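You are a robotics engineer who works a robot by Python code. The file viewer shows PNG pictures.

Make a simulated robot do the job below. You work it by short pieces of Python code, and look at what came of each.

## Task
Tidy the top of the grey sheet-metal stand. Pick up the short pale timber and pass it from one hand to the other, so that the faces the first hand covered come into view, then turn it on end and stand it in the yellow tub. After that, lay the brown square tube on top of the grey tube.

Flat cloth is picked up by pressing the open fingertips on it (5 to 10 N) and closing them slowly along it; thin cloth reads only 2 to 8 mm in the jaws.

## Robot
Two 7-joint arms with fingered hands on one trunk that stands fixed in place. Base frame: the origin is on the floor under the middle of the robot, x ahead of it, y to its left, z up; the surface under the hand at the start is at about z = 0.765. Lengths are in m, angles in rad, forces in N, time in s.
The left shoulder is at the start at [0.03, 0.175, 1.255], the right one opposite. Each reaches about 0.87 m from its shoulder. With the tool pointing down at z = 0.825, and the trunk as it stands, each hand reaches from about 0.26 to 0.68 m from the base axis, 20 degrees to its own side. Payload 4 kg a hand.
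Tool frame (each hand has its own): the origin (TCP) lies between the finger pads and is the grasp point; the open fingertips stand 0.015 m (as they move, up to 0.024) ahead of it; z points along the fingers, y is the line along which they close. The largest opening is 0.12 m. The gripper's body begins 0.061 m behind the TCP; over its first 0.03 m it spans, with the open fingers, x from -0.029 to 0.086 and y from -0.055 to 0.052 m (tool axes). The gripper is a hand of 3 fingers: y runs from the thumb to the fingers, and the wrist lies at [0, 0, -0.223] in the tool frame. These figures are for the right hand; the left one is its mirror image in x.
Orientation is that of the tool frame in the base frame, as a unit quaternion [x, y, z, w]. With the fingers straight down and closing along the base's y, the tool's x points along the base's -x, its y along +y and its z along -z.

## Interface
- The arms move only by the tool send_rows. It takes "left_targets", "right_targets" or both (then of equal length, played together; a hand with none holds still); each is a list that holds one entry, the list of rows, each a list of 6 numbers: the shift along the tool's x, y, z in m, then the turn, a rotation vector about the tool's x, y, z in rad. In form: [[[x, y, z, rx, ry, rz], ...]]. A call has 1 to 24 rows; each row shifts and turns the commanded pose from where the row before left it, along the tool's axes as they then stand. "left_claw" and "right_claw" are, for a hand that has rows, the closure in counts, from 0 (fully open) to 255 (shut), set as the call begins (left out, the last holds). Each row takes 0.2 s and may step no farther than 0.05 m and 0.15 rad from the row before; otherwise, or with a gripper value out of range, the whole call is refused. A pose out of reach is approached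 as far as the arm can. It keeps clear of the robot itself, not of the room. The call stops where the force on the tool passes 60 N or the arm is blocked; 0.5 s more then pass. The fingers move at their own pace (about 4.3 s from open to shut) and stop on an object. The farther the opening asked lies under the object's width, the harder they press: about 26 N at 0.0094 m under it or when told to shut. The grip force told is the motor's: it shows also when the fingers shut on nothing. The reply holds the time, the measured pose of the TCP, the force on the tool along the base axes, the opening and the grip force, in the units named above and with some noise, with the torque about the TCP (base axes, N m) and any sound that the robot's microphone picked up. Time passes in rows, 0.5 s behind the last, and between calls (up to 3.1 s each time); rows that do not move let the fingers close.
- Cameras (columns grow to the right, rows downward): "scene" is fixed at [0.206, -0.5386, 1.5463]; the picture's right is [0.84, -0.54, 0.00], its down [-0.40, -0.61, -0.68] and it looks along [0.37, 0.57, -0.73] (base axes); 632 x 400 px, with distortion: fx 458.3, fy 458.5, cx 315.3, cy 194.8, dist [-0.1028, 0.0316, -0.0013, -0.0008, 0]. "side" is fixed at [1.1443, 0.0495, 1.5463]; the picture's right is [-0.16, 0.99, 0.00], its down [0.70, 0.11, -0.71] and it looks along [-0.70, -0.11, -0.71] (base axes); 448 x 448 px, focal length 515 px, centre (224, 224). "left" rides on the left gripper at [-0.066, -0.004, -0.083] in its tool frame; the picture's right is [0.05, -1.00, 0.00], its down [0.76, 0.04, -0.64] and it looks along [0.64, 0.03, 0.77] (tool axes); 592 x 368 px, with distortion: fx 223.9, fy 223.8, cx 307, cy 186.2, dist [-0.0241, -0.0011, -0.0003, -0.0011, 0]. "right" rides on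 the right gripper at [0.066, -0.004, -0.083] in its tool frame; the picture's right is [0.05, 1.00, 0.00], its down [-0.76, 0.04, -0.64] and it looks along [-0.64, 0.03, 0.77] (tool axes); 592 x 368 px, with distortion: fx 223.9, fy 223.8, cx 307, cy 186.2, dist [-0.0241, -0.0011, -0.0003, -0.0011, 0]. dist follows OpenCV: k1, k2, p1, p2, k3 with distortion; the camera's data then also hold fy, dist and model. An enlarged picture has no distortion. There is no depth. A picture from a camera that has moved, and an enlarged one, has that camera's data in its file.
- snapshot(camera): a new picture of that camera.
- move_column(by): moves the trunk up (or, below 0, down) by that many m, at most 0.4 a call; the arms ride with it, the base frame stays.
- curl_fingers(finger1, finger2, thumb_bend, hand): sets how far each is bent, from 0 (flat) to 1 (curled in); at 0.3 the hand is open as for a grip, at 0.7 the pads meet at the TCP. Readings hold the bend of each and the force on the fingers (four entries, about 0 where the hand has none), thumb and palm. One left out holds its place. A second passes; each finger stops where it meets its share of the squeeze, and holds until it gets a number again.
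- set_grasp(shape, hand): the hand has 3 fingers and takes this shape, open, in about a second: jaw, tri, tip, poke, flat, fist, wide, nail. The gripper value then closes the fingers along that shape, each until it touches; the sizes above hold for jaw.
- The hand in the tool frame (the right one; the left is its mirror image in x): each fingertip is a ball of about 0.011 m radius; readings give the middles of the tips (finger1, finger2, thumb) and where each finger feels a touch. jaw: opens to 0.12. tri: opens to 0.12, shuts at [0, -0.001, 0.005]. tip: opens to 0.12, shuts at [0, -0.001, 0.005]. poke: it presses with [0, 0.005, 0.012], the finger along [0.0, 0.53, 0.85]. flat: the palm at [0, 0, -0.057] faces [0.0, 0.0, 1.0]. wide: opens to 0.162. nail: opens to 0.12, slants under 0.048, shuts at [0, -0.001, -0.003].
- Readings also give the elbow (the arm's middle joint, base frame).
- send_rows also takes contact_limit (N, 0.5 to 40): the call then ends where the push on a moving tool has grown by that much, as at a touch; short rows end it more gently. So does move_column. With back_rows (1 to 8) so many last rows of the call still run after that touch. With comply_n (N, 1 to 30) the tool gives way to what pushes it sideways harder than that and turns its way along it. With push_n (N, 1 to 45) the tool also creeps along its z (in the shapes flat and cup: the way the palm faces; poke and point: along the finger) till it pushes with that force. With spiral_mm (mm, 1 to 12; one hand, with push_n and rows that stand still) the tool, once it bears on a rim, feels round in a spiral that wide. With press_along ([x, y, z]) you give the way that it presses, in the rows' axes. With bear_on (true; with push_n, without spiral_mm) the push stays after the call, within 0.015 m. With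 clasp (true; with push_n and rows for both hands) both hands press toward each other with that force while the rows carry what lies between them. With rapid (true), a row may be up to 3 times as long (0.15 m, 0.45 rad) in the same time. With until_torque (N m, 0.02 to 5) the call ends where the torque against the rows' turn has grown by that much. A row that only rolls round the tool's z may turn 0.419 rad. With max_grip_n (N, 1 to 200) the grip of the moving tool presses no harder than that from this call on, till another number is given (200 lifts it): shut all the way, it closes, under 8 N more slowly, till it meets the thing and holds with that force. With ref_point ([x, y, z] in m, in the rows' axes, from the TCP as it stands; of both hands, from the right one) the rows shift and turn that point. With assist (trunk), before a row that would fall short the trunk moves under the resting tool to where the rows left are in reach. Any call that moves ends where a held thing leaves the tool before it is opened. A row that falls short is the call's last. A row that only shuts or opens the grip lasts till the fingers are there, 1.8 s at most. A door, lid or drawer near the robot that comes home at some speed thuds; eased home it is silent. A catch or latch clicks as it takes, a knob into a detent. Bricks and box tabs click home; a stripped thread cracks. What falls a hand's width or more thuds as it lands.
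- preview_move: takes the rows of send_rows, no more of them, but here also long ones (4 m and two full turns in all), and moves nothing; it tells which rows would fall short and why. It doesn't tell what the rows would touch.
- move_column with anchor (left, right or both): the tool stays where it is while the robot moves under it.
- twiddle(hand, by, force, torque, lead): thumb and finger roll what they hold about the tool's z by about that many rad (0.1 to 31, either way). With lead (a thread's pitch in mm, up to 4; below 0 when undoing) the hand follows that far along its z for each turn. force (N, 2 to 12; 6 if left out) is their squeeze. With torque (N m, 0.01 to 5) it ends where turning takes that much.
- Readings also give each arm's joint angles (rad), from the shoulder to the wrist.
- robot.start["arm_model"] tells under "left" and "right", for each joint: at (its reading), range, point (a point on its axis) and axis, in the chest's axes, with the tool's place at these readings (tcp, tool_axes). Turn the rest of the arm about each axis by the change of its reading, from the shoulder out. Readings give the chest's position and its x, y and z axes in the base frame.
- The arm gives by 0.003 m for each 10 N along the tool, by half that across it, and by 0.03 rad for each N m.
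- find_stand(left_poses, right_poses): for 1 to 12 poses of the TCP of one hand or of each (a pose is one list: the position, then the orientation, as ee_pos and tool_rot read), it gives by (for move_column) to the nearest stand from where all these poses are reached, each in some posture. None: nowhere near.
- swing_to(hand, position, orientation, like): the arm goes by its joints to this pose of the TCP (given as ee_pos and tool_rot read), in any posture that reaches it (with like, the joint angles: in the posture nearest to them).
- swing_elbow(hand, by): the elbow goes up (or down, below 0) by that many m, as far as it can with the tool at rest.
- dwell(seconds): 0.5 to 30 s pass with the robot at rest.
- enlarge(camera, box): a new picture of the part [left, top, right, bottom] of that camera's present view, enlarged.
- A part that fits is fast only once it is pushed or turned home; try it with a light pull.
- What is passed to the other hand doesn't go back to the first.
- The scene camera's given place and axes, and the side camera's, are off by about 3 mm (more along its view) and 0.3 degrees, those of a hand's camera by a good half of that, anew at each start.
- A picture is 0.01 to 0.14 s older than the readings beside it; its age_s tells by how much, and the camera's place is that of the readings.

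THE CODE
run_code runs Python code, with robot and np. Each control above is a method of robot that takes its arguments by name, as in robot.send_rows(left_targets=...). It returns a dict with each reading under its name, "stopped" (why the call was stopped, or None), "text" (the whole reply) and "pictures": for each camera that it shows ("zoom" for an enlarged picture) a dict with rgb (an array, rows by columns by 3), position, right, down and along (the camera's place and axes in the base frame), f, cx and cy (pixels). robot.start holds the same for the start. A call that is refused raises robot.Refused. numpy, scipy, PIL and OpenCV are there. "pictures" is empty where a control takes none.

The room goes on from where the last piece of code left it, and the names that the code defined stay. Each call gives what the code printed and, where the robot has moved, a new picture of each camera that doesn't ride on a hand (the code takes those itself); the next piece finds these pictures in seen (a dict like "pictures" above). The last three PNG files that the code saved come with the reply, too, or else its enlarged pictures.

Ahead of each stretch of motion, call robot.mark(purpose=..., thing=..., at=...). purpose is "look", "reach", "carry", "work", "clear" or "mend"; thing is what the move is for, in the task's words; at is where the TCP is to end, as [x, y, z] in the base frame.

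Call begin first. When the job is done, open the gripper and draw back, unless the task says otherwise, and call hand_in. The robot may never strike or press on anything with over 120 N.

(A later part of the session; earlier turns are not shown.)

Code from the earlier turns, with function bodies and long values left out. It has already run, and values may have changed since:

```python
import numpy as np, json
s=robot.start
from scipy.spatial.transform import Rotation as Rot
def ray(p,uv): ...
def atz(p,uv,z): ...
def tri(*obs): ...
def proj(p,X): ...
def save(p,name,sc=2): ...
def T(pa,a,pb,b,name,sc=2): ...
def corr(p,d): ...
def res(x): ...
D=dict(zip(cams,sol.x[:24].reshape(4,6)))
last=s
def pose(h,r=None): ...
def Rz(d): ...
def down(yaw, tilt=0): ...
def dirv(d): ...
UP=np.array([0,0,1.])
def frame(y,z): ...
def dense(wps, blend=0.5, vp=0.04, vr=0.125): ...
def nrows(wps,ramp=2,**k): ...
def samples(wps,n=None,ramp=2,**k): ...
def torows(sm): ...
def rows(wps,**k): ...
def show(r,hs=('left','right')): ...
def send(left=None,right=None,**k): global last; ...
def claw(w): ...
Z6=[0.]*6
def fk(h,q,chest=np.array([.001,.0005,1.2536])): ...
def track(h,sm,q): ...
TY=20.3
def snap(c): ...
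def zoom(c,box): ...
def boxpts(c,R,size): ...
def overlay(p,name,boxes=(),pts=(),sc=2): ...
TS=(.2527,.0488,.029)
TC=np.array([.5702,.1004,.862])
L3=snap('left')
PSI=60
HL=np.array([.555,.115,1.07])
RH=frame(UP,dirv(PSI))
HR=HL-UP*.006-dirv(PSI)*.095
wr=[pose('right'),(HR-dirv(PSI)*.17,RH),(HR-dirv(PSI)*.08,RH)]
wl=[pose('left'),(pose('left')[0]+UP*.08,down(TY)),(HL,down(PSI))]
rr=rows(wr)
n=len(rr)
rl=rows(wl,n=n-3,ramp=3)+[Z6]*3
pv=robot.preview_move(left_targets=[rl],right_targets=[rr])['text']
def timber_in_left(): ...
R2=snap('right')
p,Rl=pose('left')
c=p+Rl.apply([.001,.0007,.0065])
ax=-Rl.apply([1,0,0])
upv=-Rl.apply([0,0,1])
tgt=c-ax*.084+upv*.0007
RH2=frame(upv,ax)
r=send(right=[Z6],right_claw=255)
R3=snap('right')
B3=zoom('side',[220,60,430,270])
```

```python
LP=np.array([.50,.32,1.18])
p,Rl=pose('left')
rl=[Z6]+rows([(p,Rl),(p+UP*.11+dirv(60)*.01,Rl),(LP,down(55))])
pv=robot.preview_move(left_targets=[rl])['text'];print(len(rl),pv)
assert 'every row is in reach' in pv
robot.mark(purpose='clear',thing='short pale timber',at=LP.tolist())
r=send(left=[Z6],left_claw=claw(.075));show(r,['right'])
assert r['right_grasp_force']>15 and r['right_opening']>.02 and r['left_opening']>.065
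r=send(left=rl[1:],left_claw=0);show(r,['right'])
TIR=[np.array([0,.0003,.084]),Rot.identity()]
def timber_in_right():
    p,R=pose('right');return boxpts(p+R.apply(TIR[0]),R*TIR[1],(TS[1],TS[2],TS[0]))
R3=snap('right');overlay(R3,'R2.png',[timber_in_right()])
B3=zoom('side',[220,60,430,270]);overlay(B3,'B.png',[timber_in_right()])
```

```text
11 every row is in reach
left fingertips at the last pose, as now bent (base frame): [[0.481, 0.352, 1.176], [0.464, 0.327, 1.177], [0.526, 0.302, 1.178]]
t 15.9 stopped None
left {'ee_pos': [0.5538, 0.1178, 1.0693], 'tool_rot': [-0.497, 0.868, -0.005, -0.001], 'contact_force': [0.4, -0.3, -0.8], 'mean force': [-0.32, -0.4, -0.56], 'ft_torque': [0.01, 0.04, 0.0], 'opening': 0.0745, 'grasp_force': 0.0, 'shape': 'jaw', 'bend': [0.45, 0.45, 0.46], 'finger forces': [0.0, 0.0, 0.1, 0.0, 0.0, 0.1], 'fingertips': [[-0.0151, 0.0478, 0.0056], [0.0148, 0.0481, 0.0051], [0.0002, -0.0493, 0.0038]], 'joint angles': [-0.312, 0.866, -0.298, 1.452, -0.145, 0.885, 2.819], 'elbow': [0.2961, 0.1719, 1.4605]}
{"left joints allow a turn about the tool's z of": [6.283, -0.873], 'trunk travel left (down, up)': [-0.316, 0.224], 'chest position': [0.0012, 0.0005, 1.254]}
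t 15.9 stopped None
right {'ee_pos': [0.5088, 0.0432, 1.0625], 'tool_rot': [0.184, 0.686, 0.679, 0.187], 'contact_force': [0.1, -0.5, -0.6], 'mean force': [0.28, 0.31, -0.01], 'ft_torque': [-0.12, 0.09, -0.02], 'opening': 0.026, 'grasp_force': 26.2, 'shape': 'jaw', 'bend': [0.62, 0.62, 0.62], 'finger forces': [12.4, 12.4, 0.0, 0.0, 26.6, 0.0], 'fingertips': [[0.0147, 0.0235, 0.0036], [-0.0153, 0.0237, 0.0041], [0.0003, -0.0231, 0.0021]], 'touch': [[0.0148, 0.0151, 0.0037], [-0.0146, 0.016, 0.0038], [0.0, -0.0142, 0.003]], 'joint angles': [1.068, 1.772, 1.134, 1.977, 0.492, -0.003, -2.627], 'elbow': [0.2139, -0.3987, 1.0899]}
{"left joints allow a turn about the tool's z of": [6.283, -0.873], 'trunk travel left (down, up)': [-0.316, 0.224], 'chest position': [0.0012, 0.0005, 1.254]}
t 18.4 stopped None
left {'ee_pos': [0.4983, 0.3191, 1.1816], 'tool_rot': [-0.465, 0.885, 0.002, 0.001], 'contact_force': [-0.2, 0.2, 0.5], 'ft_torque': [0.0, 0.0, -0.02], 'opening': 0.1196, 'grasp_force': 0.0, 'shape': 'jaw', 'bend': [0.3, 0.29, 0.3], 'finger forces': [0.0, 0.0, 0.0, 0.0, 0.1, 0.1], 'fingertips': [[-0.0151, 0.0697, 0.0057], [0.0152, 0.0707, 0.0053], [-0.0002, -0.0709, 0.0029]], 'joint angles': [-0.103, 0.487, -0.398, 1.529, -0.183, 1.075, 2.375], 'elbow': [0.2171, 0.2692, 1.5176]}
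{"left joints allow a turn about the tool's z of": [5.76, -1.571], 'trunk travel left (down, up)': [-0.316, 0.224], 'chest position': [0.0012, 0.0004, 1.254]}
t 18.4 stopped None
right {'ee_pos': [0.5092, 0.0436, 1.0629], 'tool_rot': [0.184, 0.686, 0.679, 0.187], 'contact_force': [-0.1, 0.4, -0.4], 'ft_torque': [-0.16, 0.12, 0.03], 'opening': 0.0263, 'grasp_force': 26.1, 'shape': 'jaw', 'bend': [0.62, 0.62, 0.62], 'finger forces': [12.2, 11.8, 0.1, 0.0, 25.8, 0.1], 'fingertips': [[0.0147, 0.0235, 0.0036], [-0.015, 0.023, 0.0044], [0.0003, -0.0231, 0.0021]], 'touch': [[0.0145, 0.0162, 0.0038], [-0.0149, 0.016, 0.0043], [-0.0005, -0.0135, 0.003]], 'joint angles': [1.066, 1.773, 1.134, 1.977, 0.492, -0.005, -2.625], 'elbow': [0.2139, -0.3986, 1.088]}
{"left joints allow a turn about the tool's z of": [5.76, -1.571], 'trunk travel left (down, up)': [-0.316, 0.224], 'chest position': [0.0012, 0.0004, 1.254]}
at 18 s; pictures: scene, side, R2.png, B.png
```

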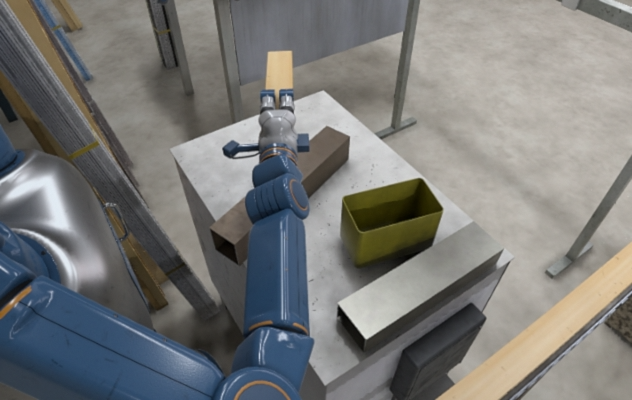

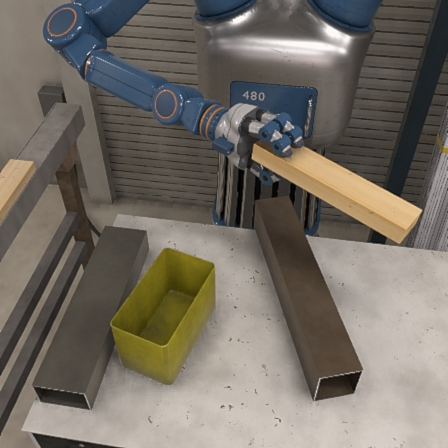

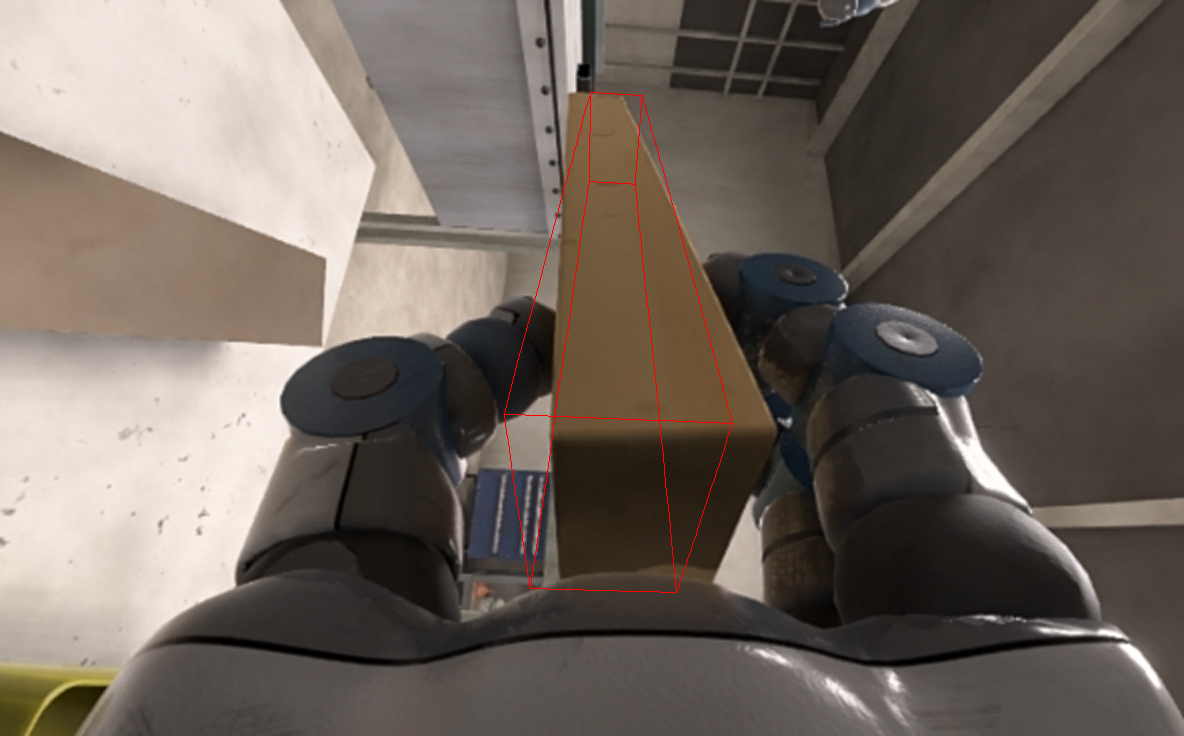

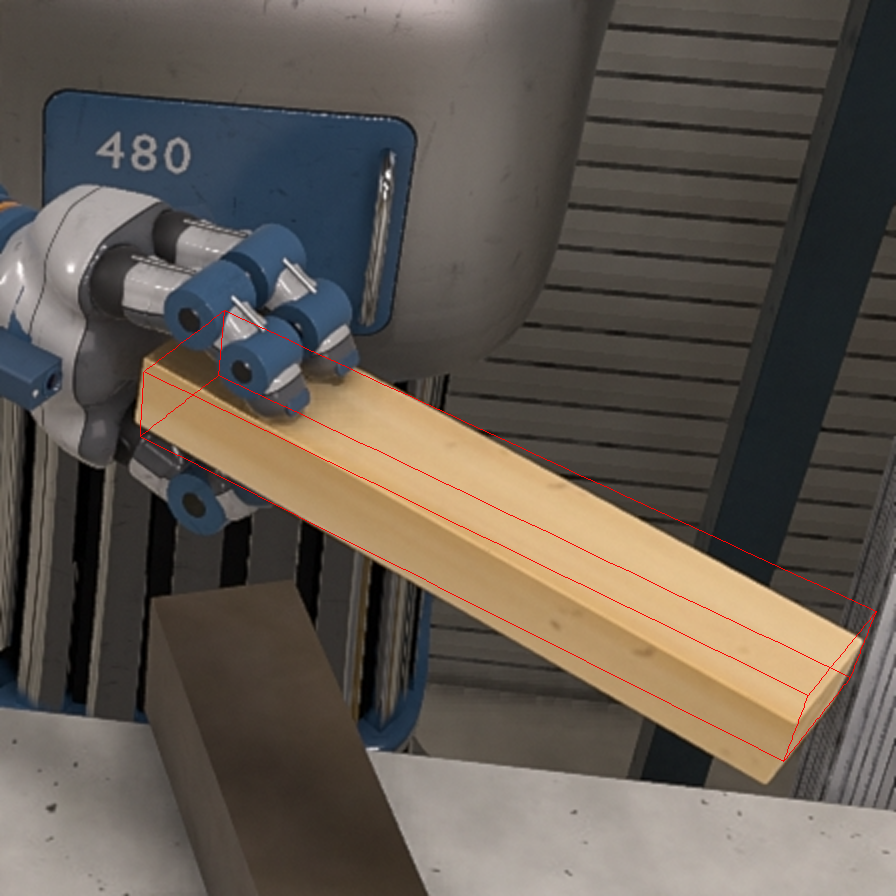

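```python
UY=-14.5
UC=np.array([.6581,-.1215,0])-dirv(UY)*.02
print(UC)
p,Rr=pose('right')
wr=[(p,Rr),(UC+UP*1.18,down(UY)),(UC+UP*1.125,down(UY))]
sm=samples(wr,vr=.10,ramp=3)
print(len(sm))
for (q,e,el),(pp,RR) in zip(track('right',sm,last['right_joint angles']),sm):print(q,round(e,3),el,pp+RR.apply([0,-.03,.21]))
print(robot.preview_move(right_targets=[torows(sm)])['text'])
```

```text
[ 0.6387 -0.1165  0.    ]
21
[ 1.0676  1.7715  1.1337  1.9763  0.4923 -0.0017 -2.6247] 0.0 [ 0.2149 -0.3978  1.0859] [0.6155 0.2244 1.0311]
[ 1.0594  1.7486  1.1335  1.979   0.5021 -0.0094 -2.6152] 0.0 [ 0.2179 -0.4003  1.0928] [0.6163 0.2225 1.029 ]
[ 1.0336  1.6778  1.1302  1.9851  0.5334 -0.0279 -2.5865] 0.0 [ 0.227  -0.4072  1.1149] [0.6183 0.2164 1.0226]
[ 0.9861  1.552   1.1138  1.9877  0.5906 -0.0427 -2.5377] 0.001 [ 0.2412 -0.4154  1.1557] [0.6214 0.2054 1.0123]
[ 0.918   1.3889  1.0699  1.9785  0.6634 -0.0307 -2.4746] 0.001 [ 0.2563 -0.4179  1.2111] [0.6244 0.1905 1.0004]
[ 0.83    1.2152  0.9886  1.9565  0.7311  0.0169 -2.3995] 0.002 [ 0.2678 -0.4099  1.2716] [0.6269 0.1739 0.9892]
[ 0.711   1.0421  0.8586  1.9221  0.7736  0.0982 -2.2983] 0.002 [ 0.2749 -0.3892  1.3326] [0.6287 0.1556 0.9788]
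[ 0.5576  0.8935  0.6821  1.8761  0.7663  0.199  -2.16  ] 0.003 [ 0.2773 -0.3581  1.3857] [0.6301 0.1357 0.9696]
[ 0.3869  0.7906  0.4862  1.8192  0.7042  0.3012 -1.9935] 0.003 [ 0.2766 -0.3242  1.4244] [0.631  0.1143 0.9616]
[ 0.2242  0.7335  0.3023  1.7522  0.6071  0.3991 -1.8224] 0.003 [ 0.2749 -0.2934  1.4492] [0.6315 0.0915 0.9549]
[ 0.0847  0.7108  0.1465  1.6757  0.4988  0.4967 -1.6656] 0.002 [ 0.2741 -0.2675  1.4637] [0.6317 0.0674 0.9497]
[-0.0273  0.712   0.022   1.5901  0.3944  0.5976 -1.5329] 0.001 [ 0.275  -0.2458  1.471 ] [0.6317 0.0422 0.9459]
[-0.1138  0.7304 -0.0751  1.4957  0.3007  0.7034 -1.4263] 0.001 [ 0.2779 -0.2273  1.473 ] [0.6315 0.016  0.9436]
[-0.1788  0.7622 -0.1504  1.3922  0.2194  0.8145 -1.3443] 0.001 [ 0.2829 -0.2109  1.4707] [ 0.6312 -0.0111  0.9427]
[-0.2262  0.8053 -0.2094  1.2791  0.1495  0.9303 -1.2839] 0.001 [ 0.2897 -0.196   1.4645] [ 0.631  -0.0388  0.9432]
[-0.2588  0.8595 -0.2566  1.1546  0.0893  1.0504 -1.2424] 0.001 [ 0.2985 -0.1821  1.4543] [ 0.6308 -0.067   0.9449]
[-0.2783  0.9256 -0.2956  1.0159  0.0371  1.1749 -1.2173] 0.002 [ 0.3089 -0.1692  1.4396] [ 0.6307 -0.0955  0.9475]
[-0.2845  1.0069 -0.3291  0.8578 -0.0087  1.3037 -1.2069] 0.002 [ 0.3212 -0.1571  1.4189] [ 0.6309 -0.1242  0.9497]
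[-0.2773  1.0848 -0.3515  0.7423 -0.0394  1.3785 -1.2076] 0.002 [ 0.332  -0.149   1.3969] [ 0.6312 -0.1455  0.941 ]
[-0.2721  1.0956 -0.3508  0.7822 -0.0387  1.3269 -1.2072] 0.001 [ 0.3337 -0.1489  1.3933] [ 0.6312 -0.1455  0.9215]
[-0.2701  1.1001 -0.3505  0.7936 -0.0383  1.3105 -1.2072] 0.0 [ 0.3344 -0.1489  1.3918] [ 0.6312 -0.1455  0.915 ]
every row is in reach
right fingertips at the last pose, as now bent (base frame): [[0.63, -0.09, 1.123], [0.659, -0.097, 1.122], [0.633, -0.138, 1.125]]
at 18 s; pictures: scene, side
```

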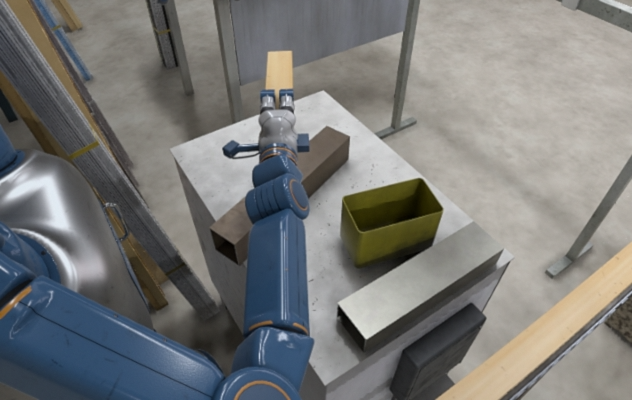

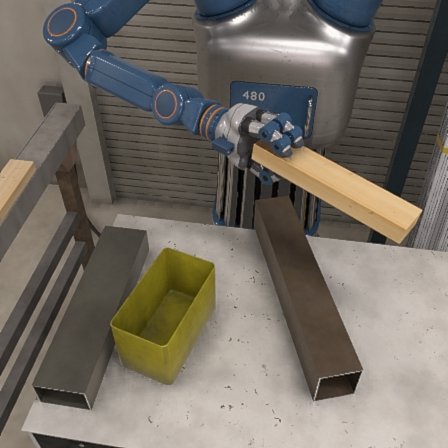

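```python
Rt=down(UY)*Rot.from_euler('x',-3,degrees=True)
wr=[pose('right'),(UC+UP*1.17,Rt),(UC+UP*1.125,Rt)]
robot.mark(purpose='carry',thing='short pale timber',at=(UC+UP*.98).tolist())
r=send(right=rows(wr,vr=.10,ramp=3))
TIR=[Rot.from_euler('x',3,degrees=True).apply([0,0,.08])+np.array([0,.0005,.004]),Rot.from_euler('x',3,degrees=True)]
R4=snap('right');overlay(R4,'R2.png',[timber_in_right()])
def around(c,X,m=12):
    uv=proj(corr(s['pictures'][c],D[c]),X);lo=uv.min(0)-m;hi=uv.max(0)+m
    H,W=s['pictures'][c]['rgb'].shape[:2]
    return zoom(c,[max(lo[0],0),max(lo[1],0),min(hi[0],W),min(hi[1],H)])
B4=around('side',timber_in_right());overlay(B4,'B.png',[timber_in_right()])
A4=around('scene',timber_in_right());overlay(A4,'A.png',[timber_in_right()])
```

```text
t 22.7 stopped None
right {'ee_pos': [0.6394, -0.1168, 1.1276], 'tool_rot': [0.127, 0.992, 0.026, 0.004], 'contact_force': [-0.7, 0.4, -2.8], 'ft_torque': [0.0, 0.01, 0.02], 'opening': 0.0262, 'grasp_force': 25.6, 'shape': 'jaw', 'bend': [0.62, 0.62, 0.62], 'finger forces': [11.9, 11.8, 0.0, 0.0, 23.9, 0.0], 'fingertips': [[0.0147, 0.0235, 0.0036], [-0.0149, 0.0231, 0.0043], [-0.0001, -0.0234, 0.0029]], 'touch': [[0.0153, 0.0153, 0.0041], [-0.0146, 0.0143, 0.0041], [-0.0001, -0.0149, 0.0024]], 'joint angles': [-0.262, 1.07, -0.349, 0.838, 0.005, 1.271, -1.236], 'elbow': [0.3303, -0.1577, 1.4013]}
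{"right joints allow a turn about the tool's z of": [4.538, -1.92], 'trunk travel left (down, up)': [-0.316, 0.224], 'chest position': [0.0013, 0.0005, 1.254]}
at 23 s; pictures: scene, side, R2.png, B.png, A.png
```

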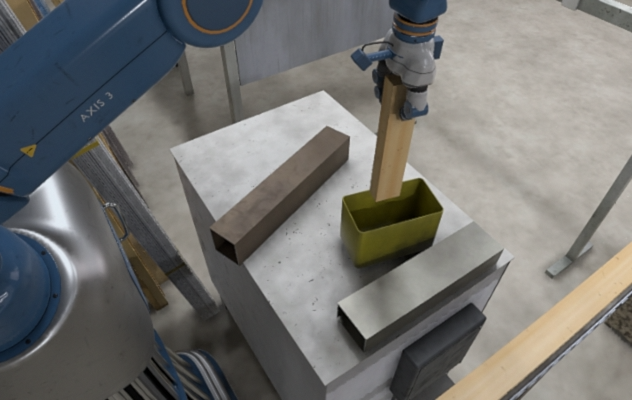

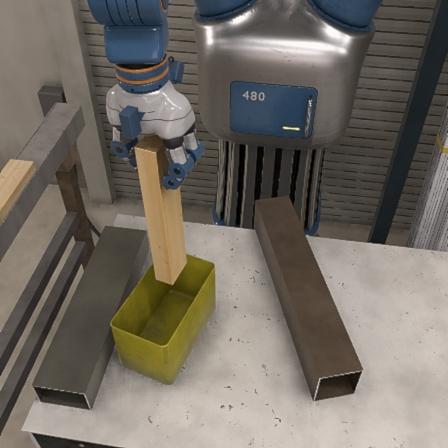

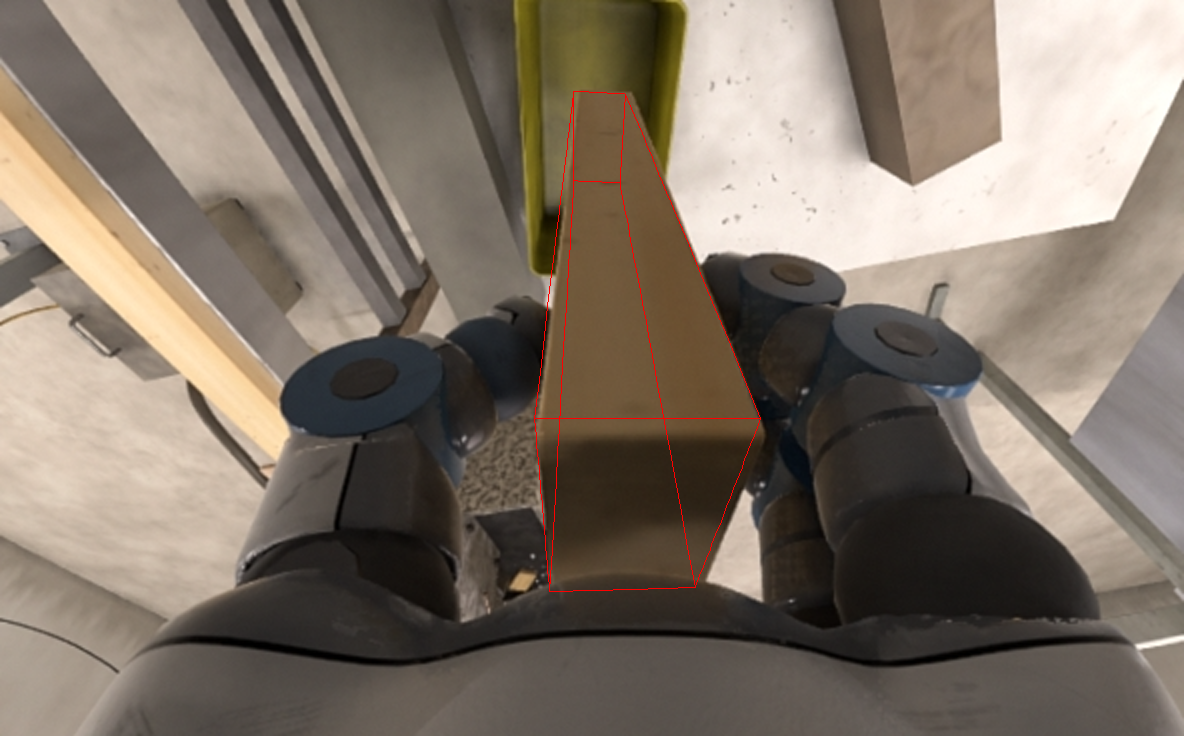

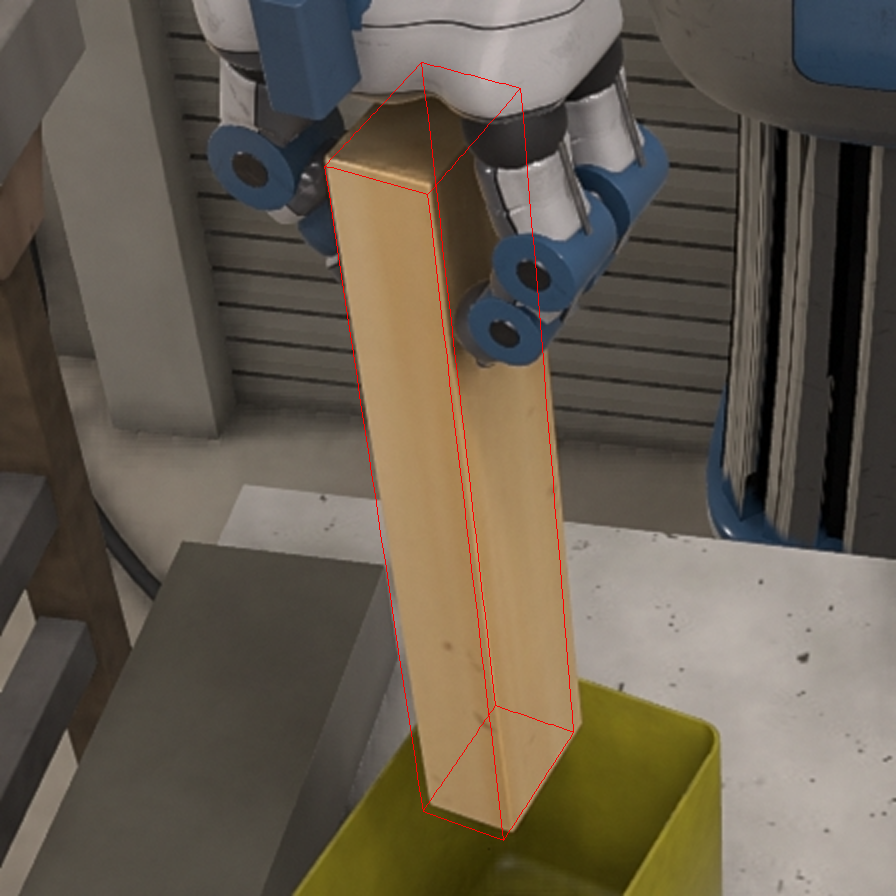

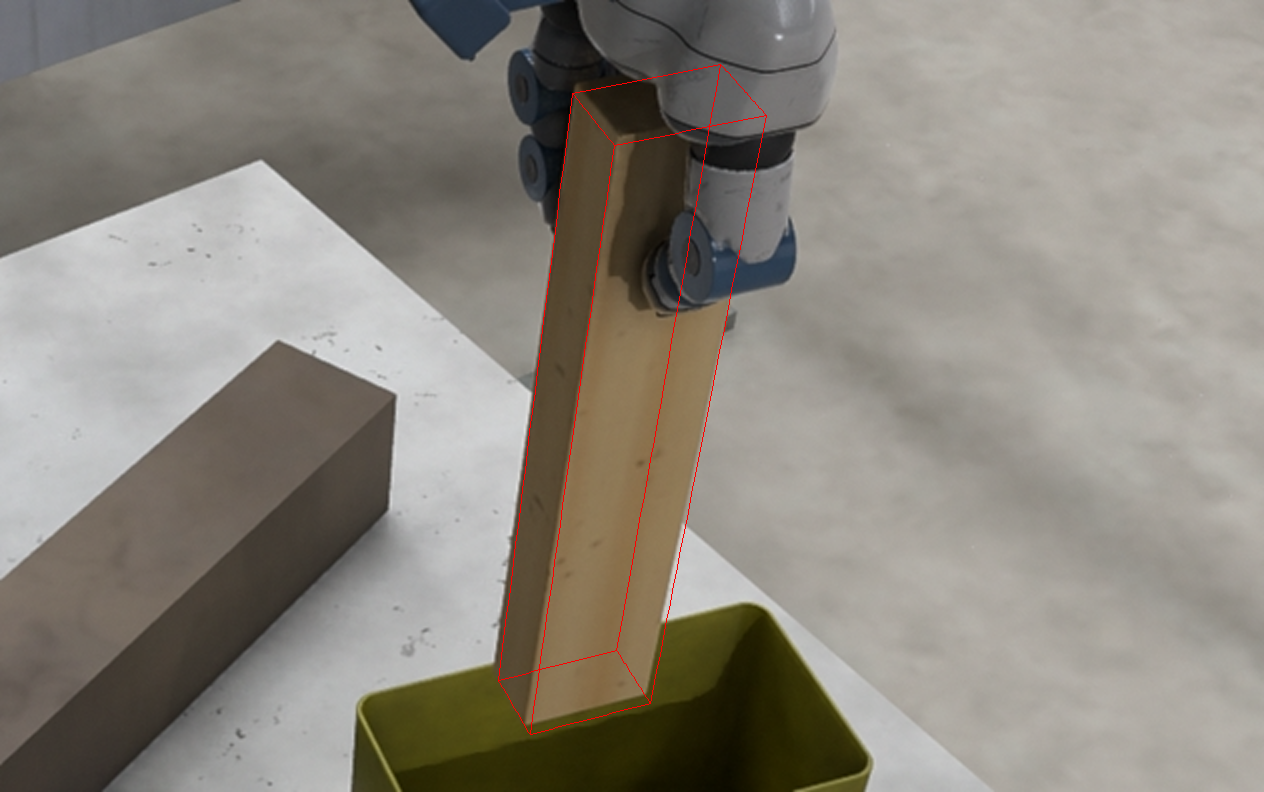

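```python
Rt=down(UY)*Rot.from_euler('x',-2.7,degrees=True)
robot.mark(purpose='carry',thing='short pale timber',at=(UC+UP*.979).tolist())
r=send(right=rows([pose('right'),(UC+UP*.989,Rt)],vp=.03))
assert r['stopped'] is None and r['right_contact_force'][2]<0
d=Rt.inv().apply([0,0,-.0015])
r=send(right=[list(d)+[0,0,0]]*14,contact_limit=2.5)
TIR=[Rot.from_euler('x',2.7,degrees=True).apply([0,0,.078])+np.array([0,.001,.004]),Rot.from_euler('x',2.7,degrees=True)]
R4=snap('right');overlay(R4,'R2.png',[timber_in_right()])
B4=around('side',timber_in_right());overlay(B4,'B.png',[timber_in_right()])
A4=around('scene',timber_in_right());overlay(A4,'A.png',[timber_in_right()])
print(timber_in_right())
```

```text
t 24.6 stopped None
right {'ee_pos': [0.638, -0.1167, 0.9885], 'tool_rot': [0.127, 0.992, 0.026, 0.004], 'contact_force': [0.4, -0.1, -1.7], 'ft_torque': [0.02, -0.02, -0.01], 'opening': 0.0262, 'grasp_force': 25.9, 'shape': 'jaw', 'bend': [0.62, 0.62, 0.62], 'finger forces': [12.0, 11.7, 0.1, 0.0, 23.8, 0.1], 'fingertips': [[0.0147, 0.0235, 0.0036], [-0.0149, 0.0231, 0.0043], [-0.0001, -0.0234, 0.0029]], 'touch': [[0.015, 0.0152, 0.0038], [-0.0144, 0.0153, 0.0047], [-0.0004, -0.0151, 0.0026]], 'joint angles': [-0.201, 1.258, -0.372, 0.901, 0.063, 1.012, -1.272], 'elbow': [0.3529, -0.1505, 1.3373]}
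{"right joints allow a turn about the tool's z of": [4.538, -1.92], 'trunk travel left (down, up)': [-0.316, 0.224], 'chest position': [0.0014, 0.0008, 1.2536]}
t 26.8 stopped stopped in row 9 (right hand): the force on the tool changed by as much as was asked; the commanded pose now lies on the row's line, as far along as the tool got
right {'ee_pos': [0.6402, -0.1158, 0.978], 'tool_rot': [0.127, 0.992, 0.026, 0.005], 'contact_force': [-0.7, 0.9, -1.6], 'ft_torque': [-0.01, 0.0, 0.01], 'opening': 0.0262, 'grasp_force': 25.6, 'shape': 'jaw', 'bend': [0.63, 0.62, 0.62], 'finger forces': [12.3, 11.9, 0.0, 0.0, 24.4, 0.1], 'fingertips': [[0.0147, 0.0235, 0.0036], [-0.0149, 0.0231, 0.0043], [-0.0001, -0.0234, 0.0029]], 'touch': [[0.0144, 0.0151, 0.0039], [-0.0153, 0.0151, 0.0043], [0.0001, -0.0143, 0.0022]], 'joint angles': [-0.194, 1.281, -0.367, 0.888, 0.061, 1.002, -1.272], 'elbow': [0.3563, -0.1495, 1.3333]}
{"right joints allow a turn about the tool's z of": [4.538, -1.92], 'trunk travel left (down, up)': [-0.316, 0.224], 'chest position': [0.0012, 0.0006, 1.2536], 'stopped in row 9 (right hand)': "the force on the tool changed by as much as was asked; the commanded pose now lies on the row's line, as far along as the tool got"}
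[[ 0.6603 -0.135   1.0224]
 [ 0.6614 -0.1339  0.7697]
 [ 0.6676 -0.107   1.0226]
 [ 0.6687 -0.1058  0.7699]
 [ 0.613  -0.1227  1.0222]
 [ 0.6142 -0.1216  0.7695]
 [ 0.6203 -0.0947  1.0224]
 [ 0.6215 -0.0935  0.7697]]
at 27 s; pictures: scene, side, R2.png, B.png, A.png
```

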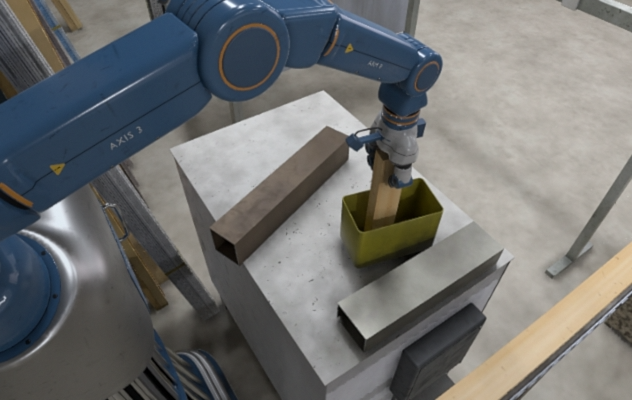

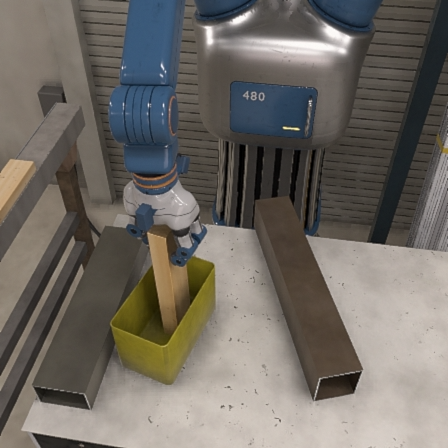

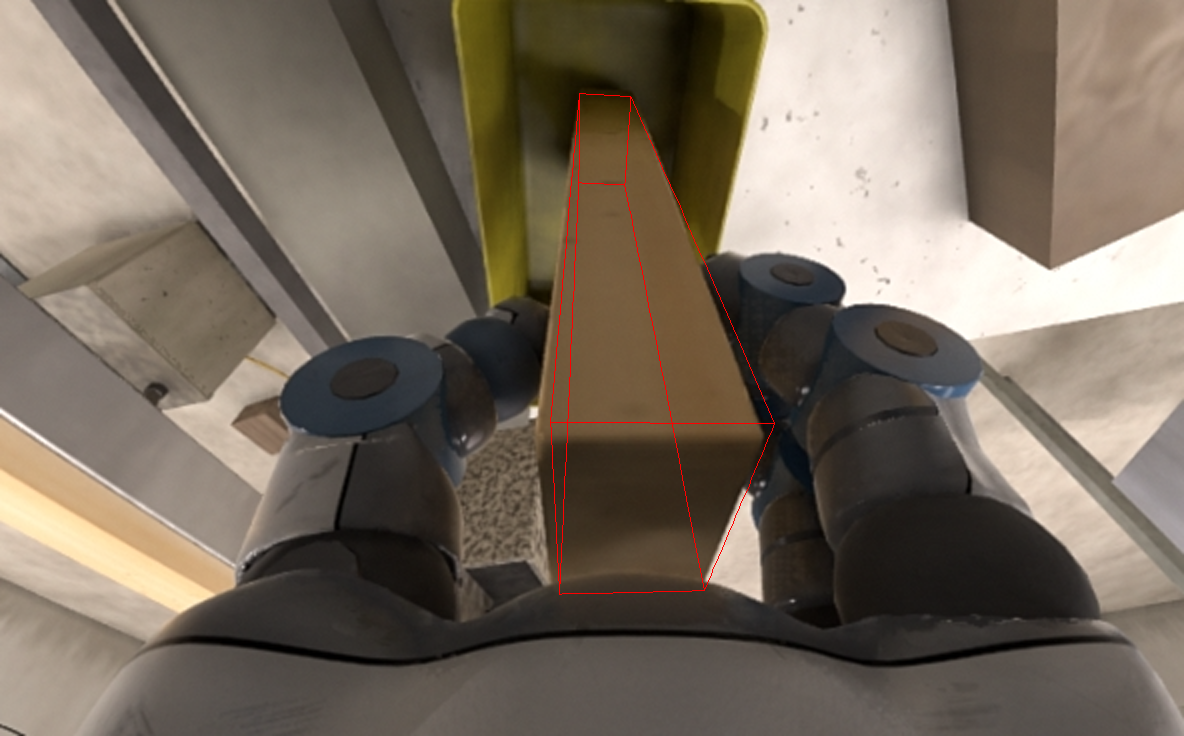

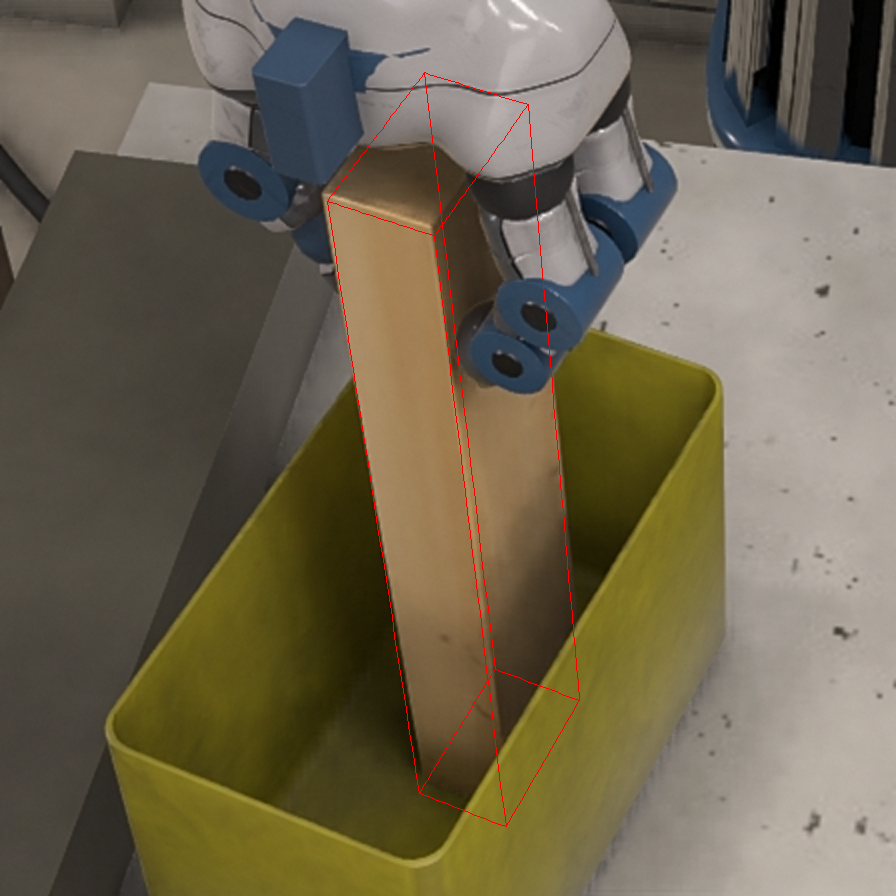

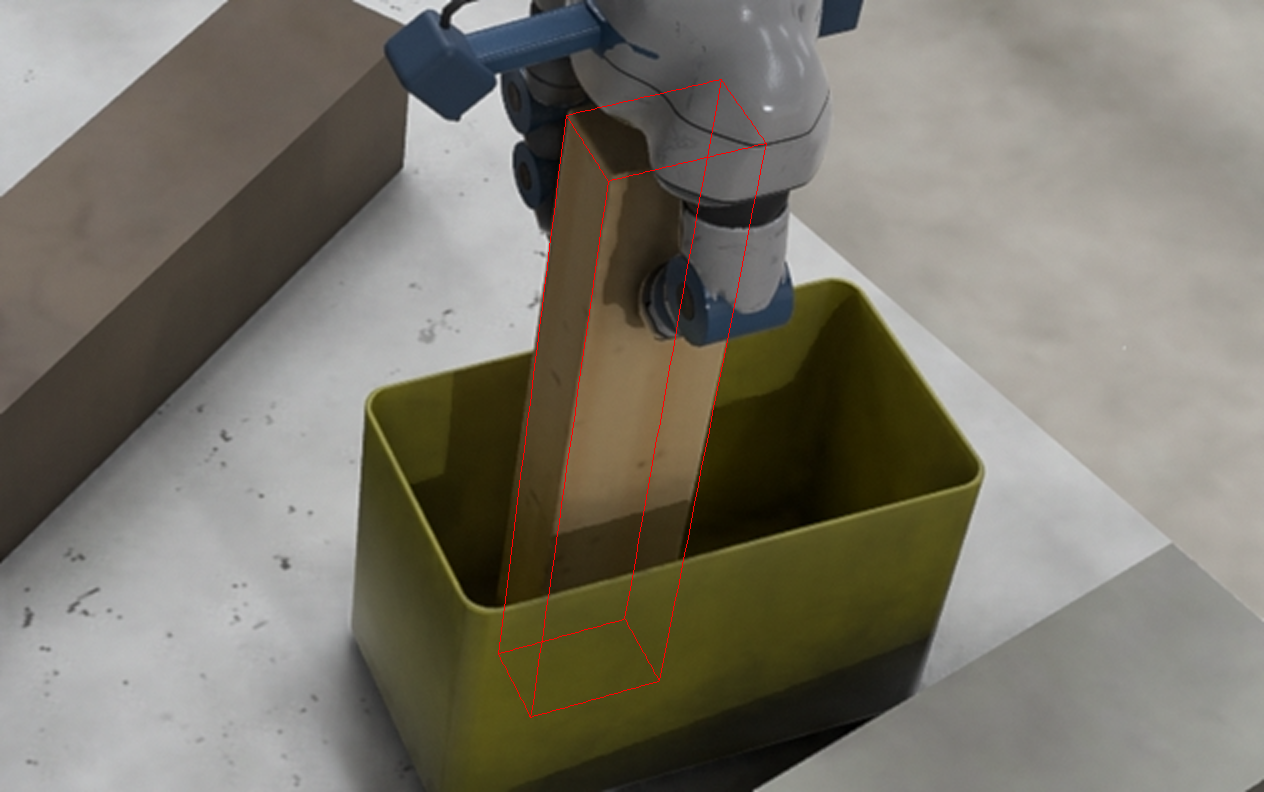

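```python
p,Rr=pose('right')
robot.mark(purpose='clear',thing='short pale timber',at=(p+UP*.09).tolist())
r=send(right=[Z6],right_claw=claw(.062))
assert r['right_opening']>.055
r=send(right=rows([(p,Rr),(p+UP*.09,Rr)],vp=.03),right_claw=claw(.105))
TSTAND=boxpts(np.array([.640,-.115,.897]),Rz(UY),(TS[1],TS[2],TS[0]))
B4=around('side',TSTAND);overlay(B4,'B.png',[TSTAND])
A4=around('scene',TSTAND);overlay(A4,'A.png',[TSTAND])
```

```text
t 28.4 stopped None
right {'ee_pos': [0.6397, -0.1154, 0.9777], 'tool_rot': [0.127, 0.992, 0.026, 0.005], 'contact_force': [0.5, -0.1, 0.3], 'mean force': [0.1, 0.0, 0.25], 'ft_torque': [0.0, -0.01, 0.0], 'opening': 0.061, 'grasp_force': 0.0, 'shape': 'jaw', 'bend': [0.49, 0.49, 0.5], 'finger forces': [0.1, 0.0, 0.0, 0.1, 0.0, 0.0], 'fingertips': [[0.0159, 0.0409, 0.0052], [-0.015, 0.0412, 0.0047], [-0.0005, -0.0438, 0.0034]], 'joint angles': [-0.194, 1.279, -0.367, 0.892, 0.061, 0.998, -1.271], 'elbow': [0.3545, -0.1487, 1.3319]}
{"right joints allow a turn about the tool's z of": [4.538, -1.92], 'trunk travel left (down, up)': [-0.316, 0.224], 'chest position': [0.0011, 0.0005, 1.2536]}
t 30.1 stopped None
right {'ee_pos': [0.639, -0.1154, 1.0688], 'tool_rot': [0.126, 0.992, 0.023, 0.002], 'contact_force': [-1.2, 0.3, 0.2], 'ft_torque': [-0.01, 0.01, -0.02], 'opening': 0.1049, 'grasp_force': 0.1, 'shape': 'jaw', 'bend': [0.35, 0.35, 0.35], 'finger forces': [0.0, 0.0, 0.0, 0.0, 0.1, 0.0], 'fingertips': [[0.0144, 0.0623, 0.0052], [-0.0153, 0.0638, 0.0055], [-0.0007, -0.0645, 0.0037]], 'joint angles': [-0.25, 1.14, -0.372, 0.89, 0.033, 1.152, -1.248], 'elbow': [0.3399, -0.1536, 1.38]}
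{"right joints allow a turn about the tool's z of": [4.538, -1.92], 'trunk travel left (down, up)': [-0.316, 0.224], 'chest position': [0.0012, 0.0006, 1.2536]}
at 30 s; pictures: scene, side, B.png, A.png
```

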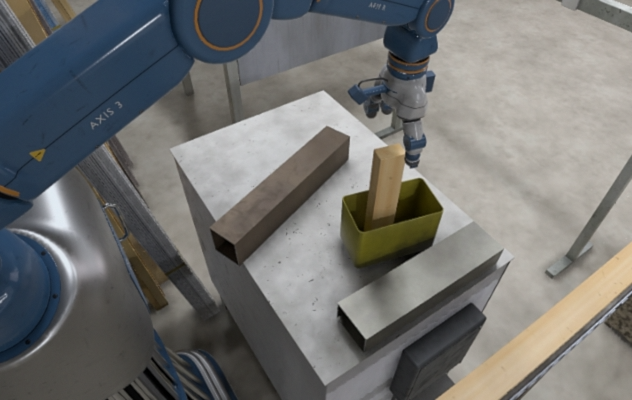

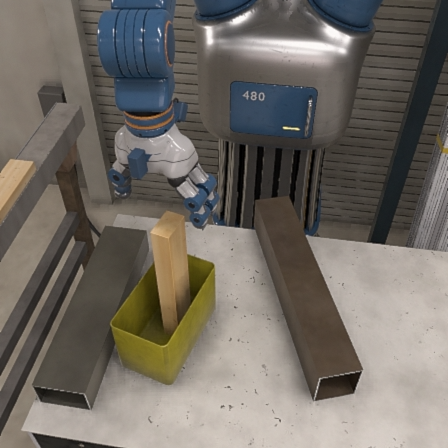

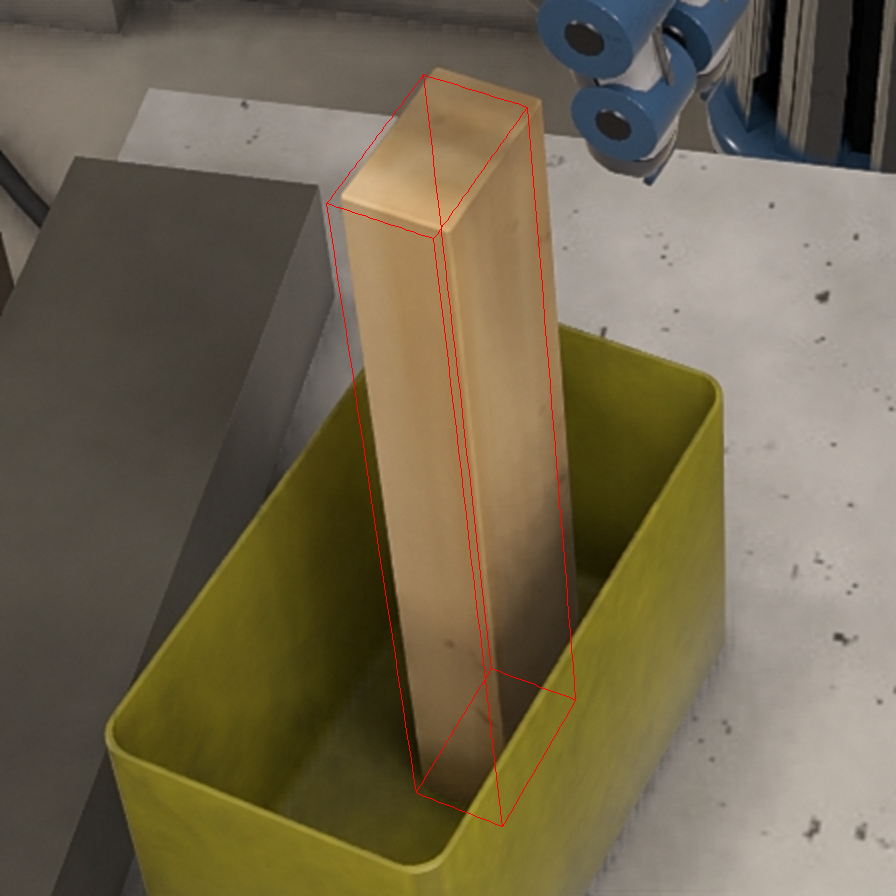

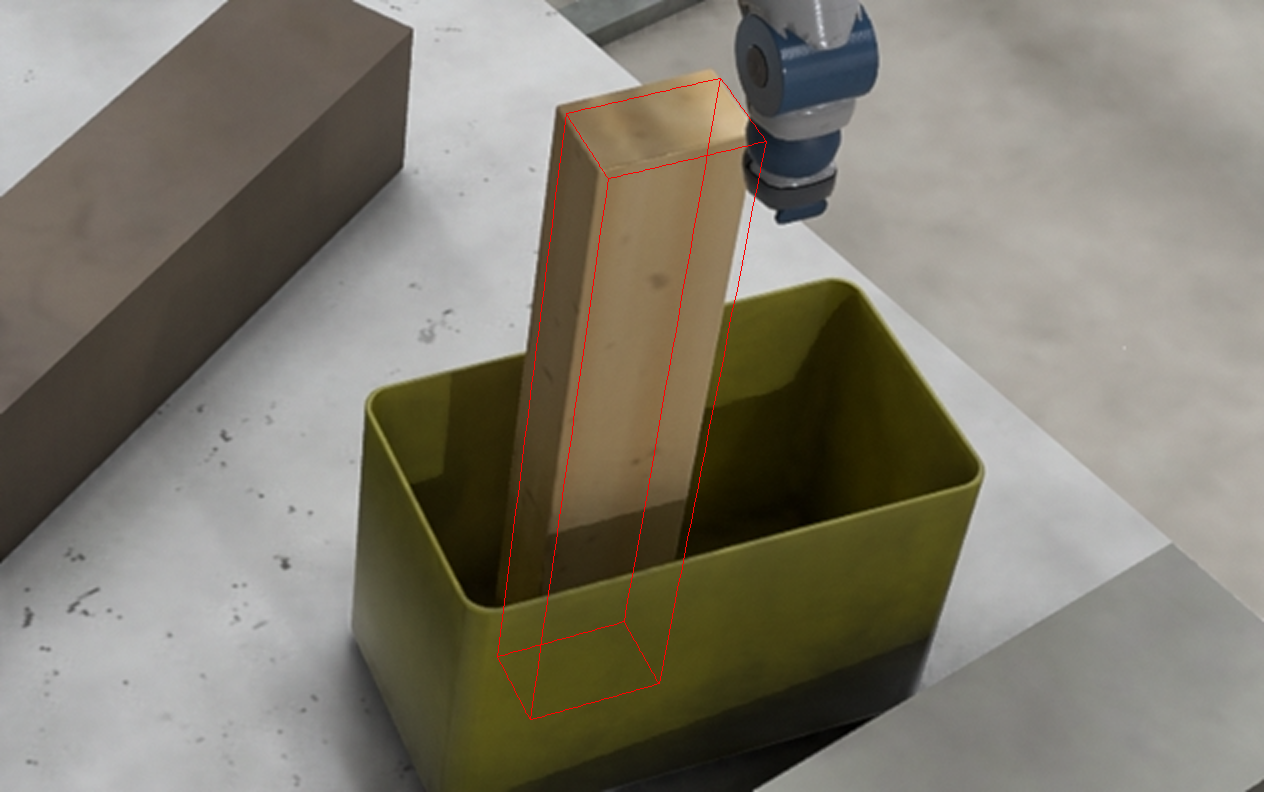

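```python
BC=np.array([.5436,.0936,.817]);BY=20.3;TILT=8
RB=down(BY,TILT)
wr=[pose('right'),(BC+UP*.245,RB),(BC+UP*.07,RB)]
rr=rows(wr)
pv=robot.preview_move(right_targets=[rr+rows([(BC+UP*.07,RB),(BC,RB)])])['text'];print(len(rr),pv)
assert 'every row is in reach' in pv
robot.mark(purpose='reach',thing='brown square tube',at=BC.tolist())
r=send(right=rr)
BS=(.4015,.0692,.074)
BB=boxpts(np.array([.5436,.0936,.805]),Rz(BY),BS)
R5=snap('right');overlay(R5,'R2.png',[BB,TSTAND])
B5=around('side',np.vstack([BB,TSTAND]));overlay(B5,'B.png',[BB,TSTAND])
A5=around('scene',np.vstack([BB,TSTAND]));overlay(A5,'A.png',[BB,TSTAND])
```

```text
12 every row is in reach
right fingertips at the last pose, as now bent (base frame): [[0.51, 0.147, 0.809], [0.537, 0.158, 0.813], [0.568, 0.034, 0.812]]
t 33.0 stopped None
right {'ee_pos': [0.5448, 0.0943, 0.8859], 'tool_rot': [-0.175, 0.982, 0.012, 0.069], 'contact_force': [0.7, -1.5, -0.1], 'ft_torque': [0.01, -0.06, -0.04], 'opening': 0.1049, 'grasp_force': 0.1, 'shape': 'jaw', 'bend': [0.35, 0.35, 0.35], 'finger forces': [0.1, 0.0, 0.0, 0.0, 0.0, 0.0], 'fingertips': [[0.0144, 0.0623, 0.0052], [-0.0153, 0.0638, 0.0055], [-0.0007, -0.0645, 0.0037]], 'joint angles': [-0.531, 1.428, -0.26, 1.203, -0.14, 0.543, -1.339], 'elbow': [0.3245, -0.0287, 1.323]}
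{"right joints allow a turn about the tool's z of": [5.061, -2.094], 'trunk travel left (down, up)': [-0.316, 0.224], 'chest position': [0.0009, 0.0001, 1.2552]}
at 33 s; pictures: scene, side, R2.png, B.png, A.png
```

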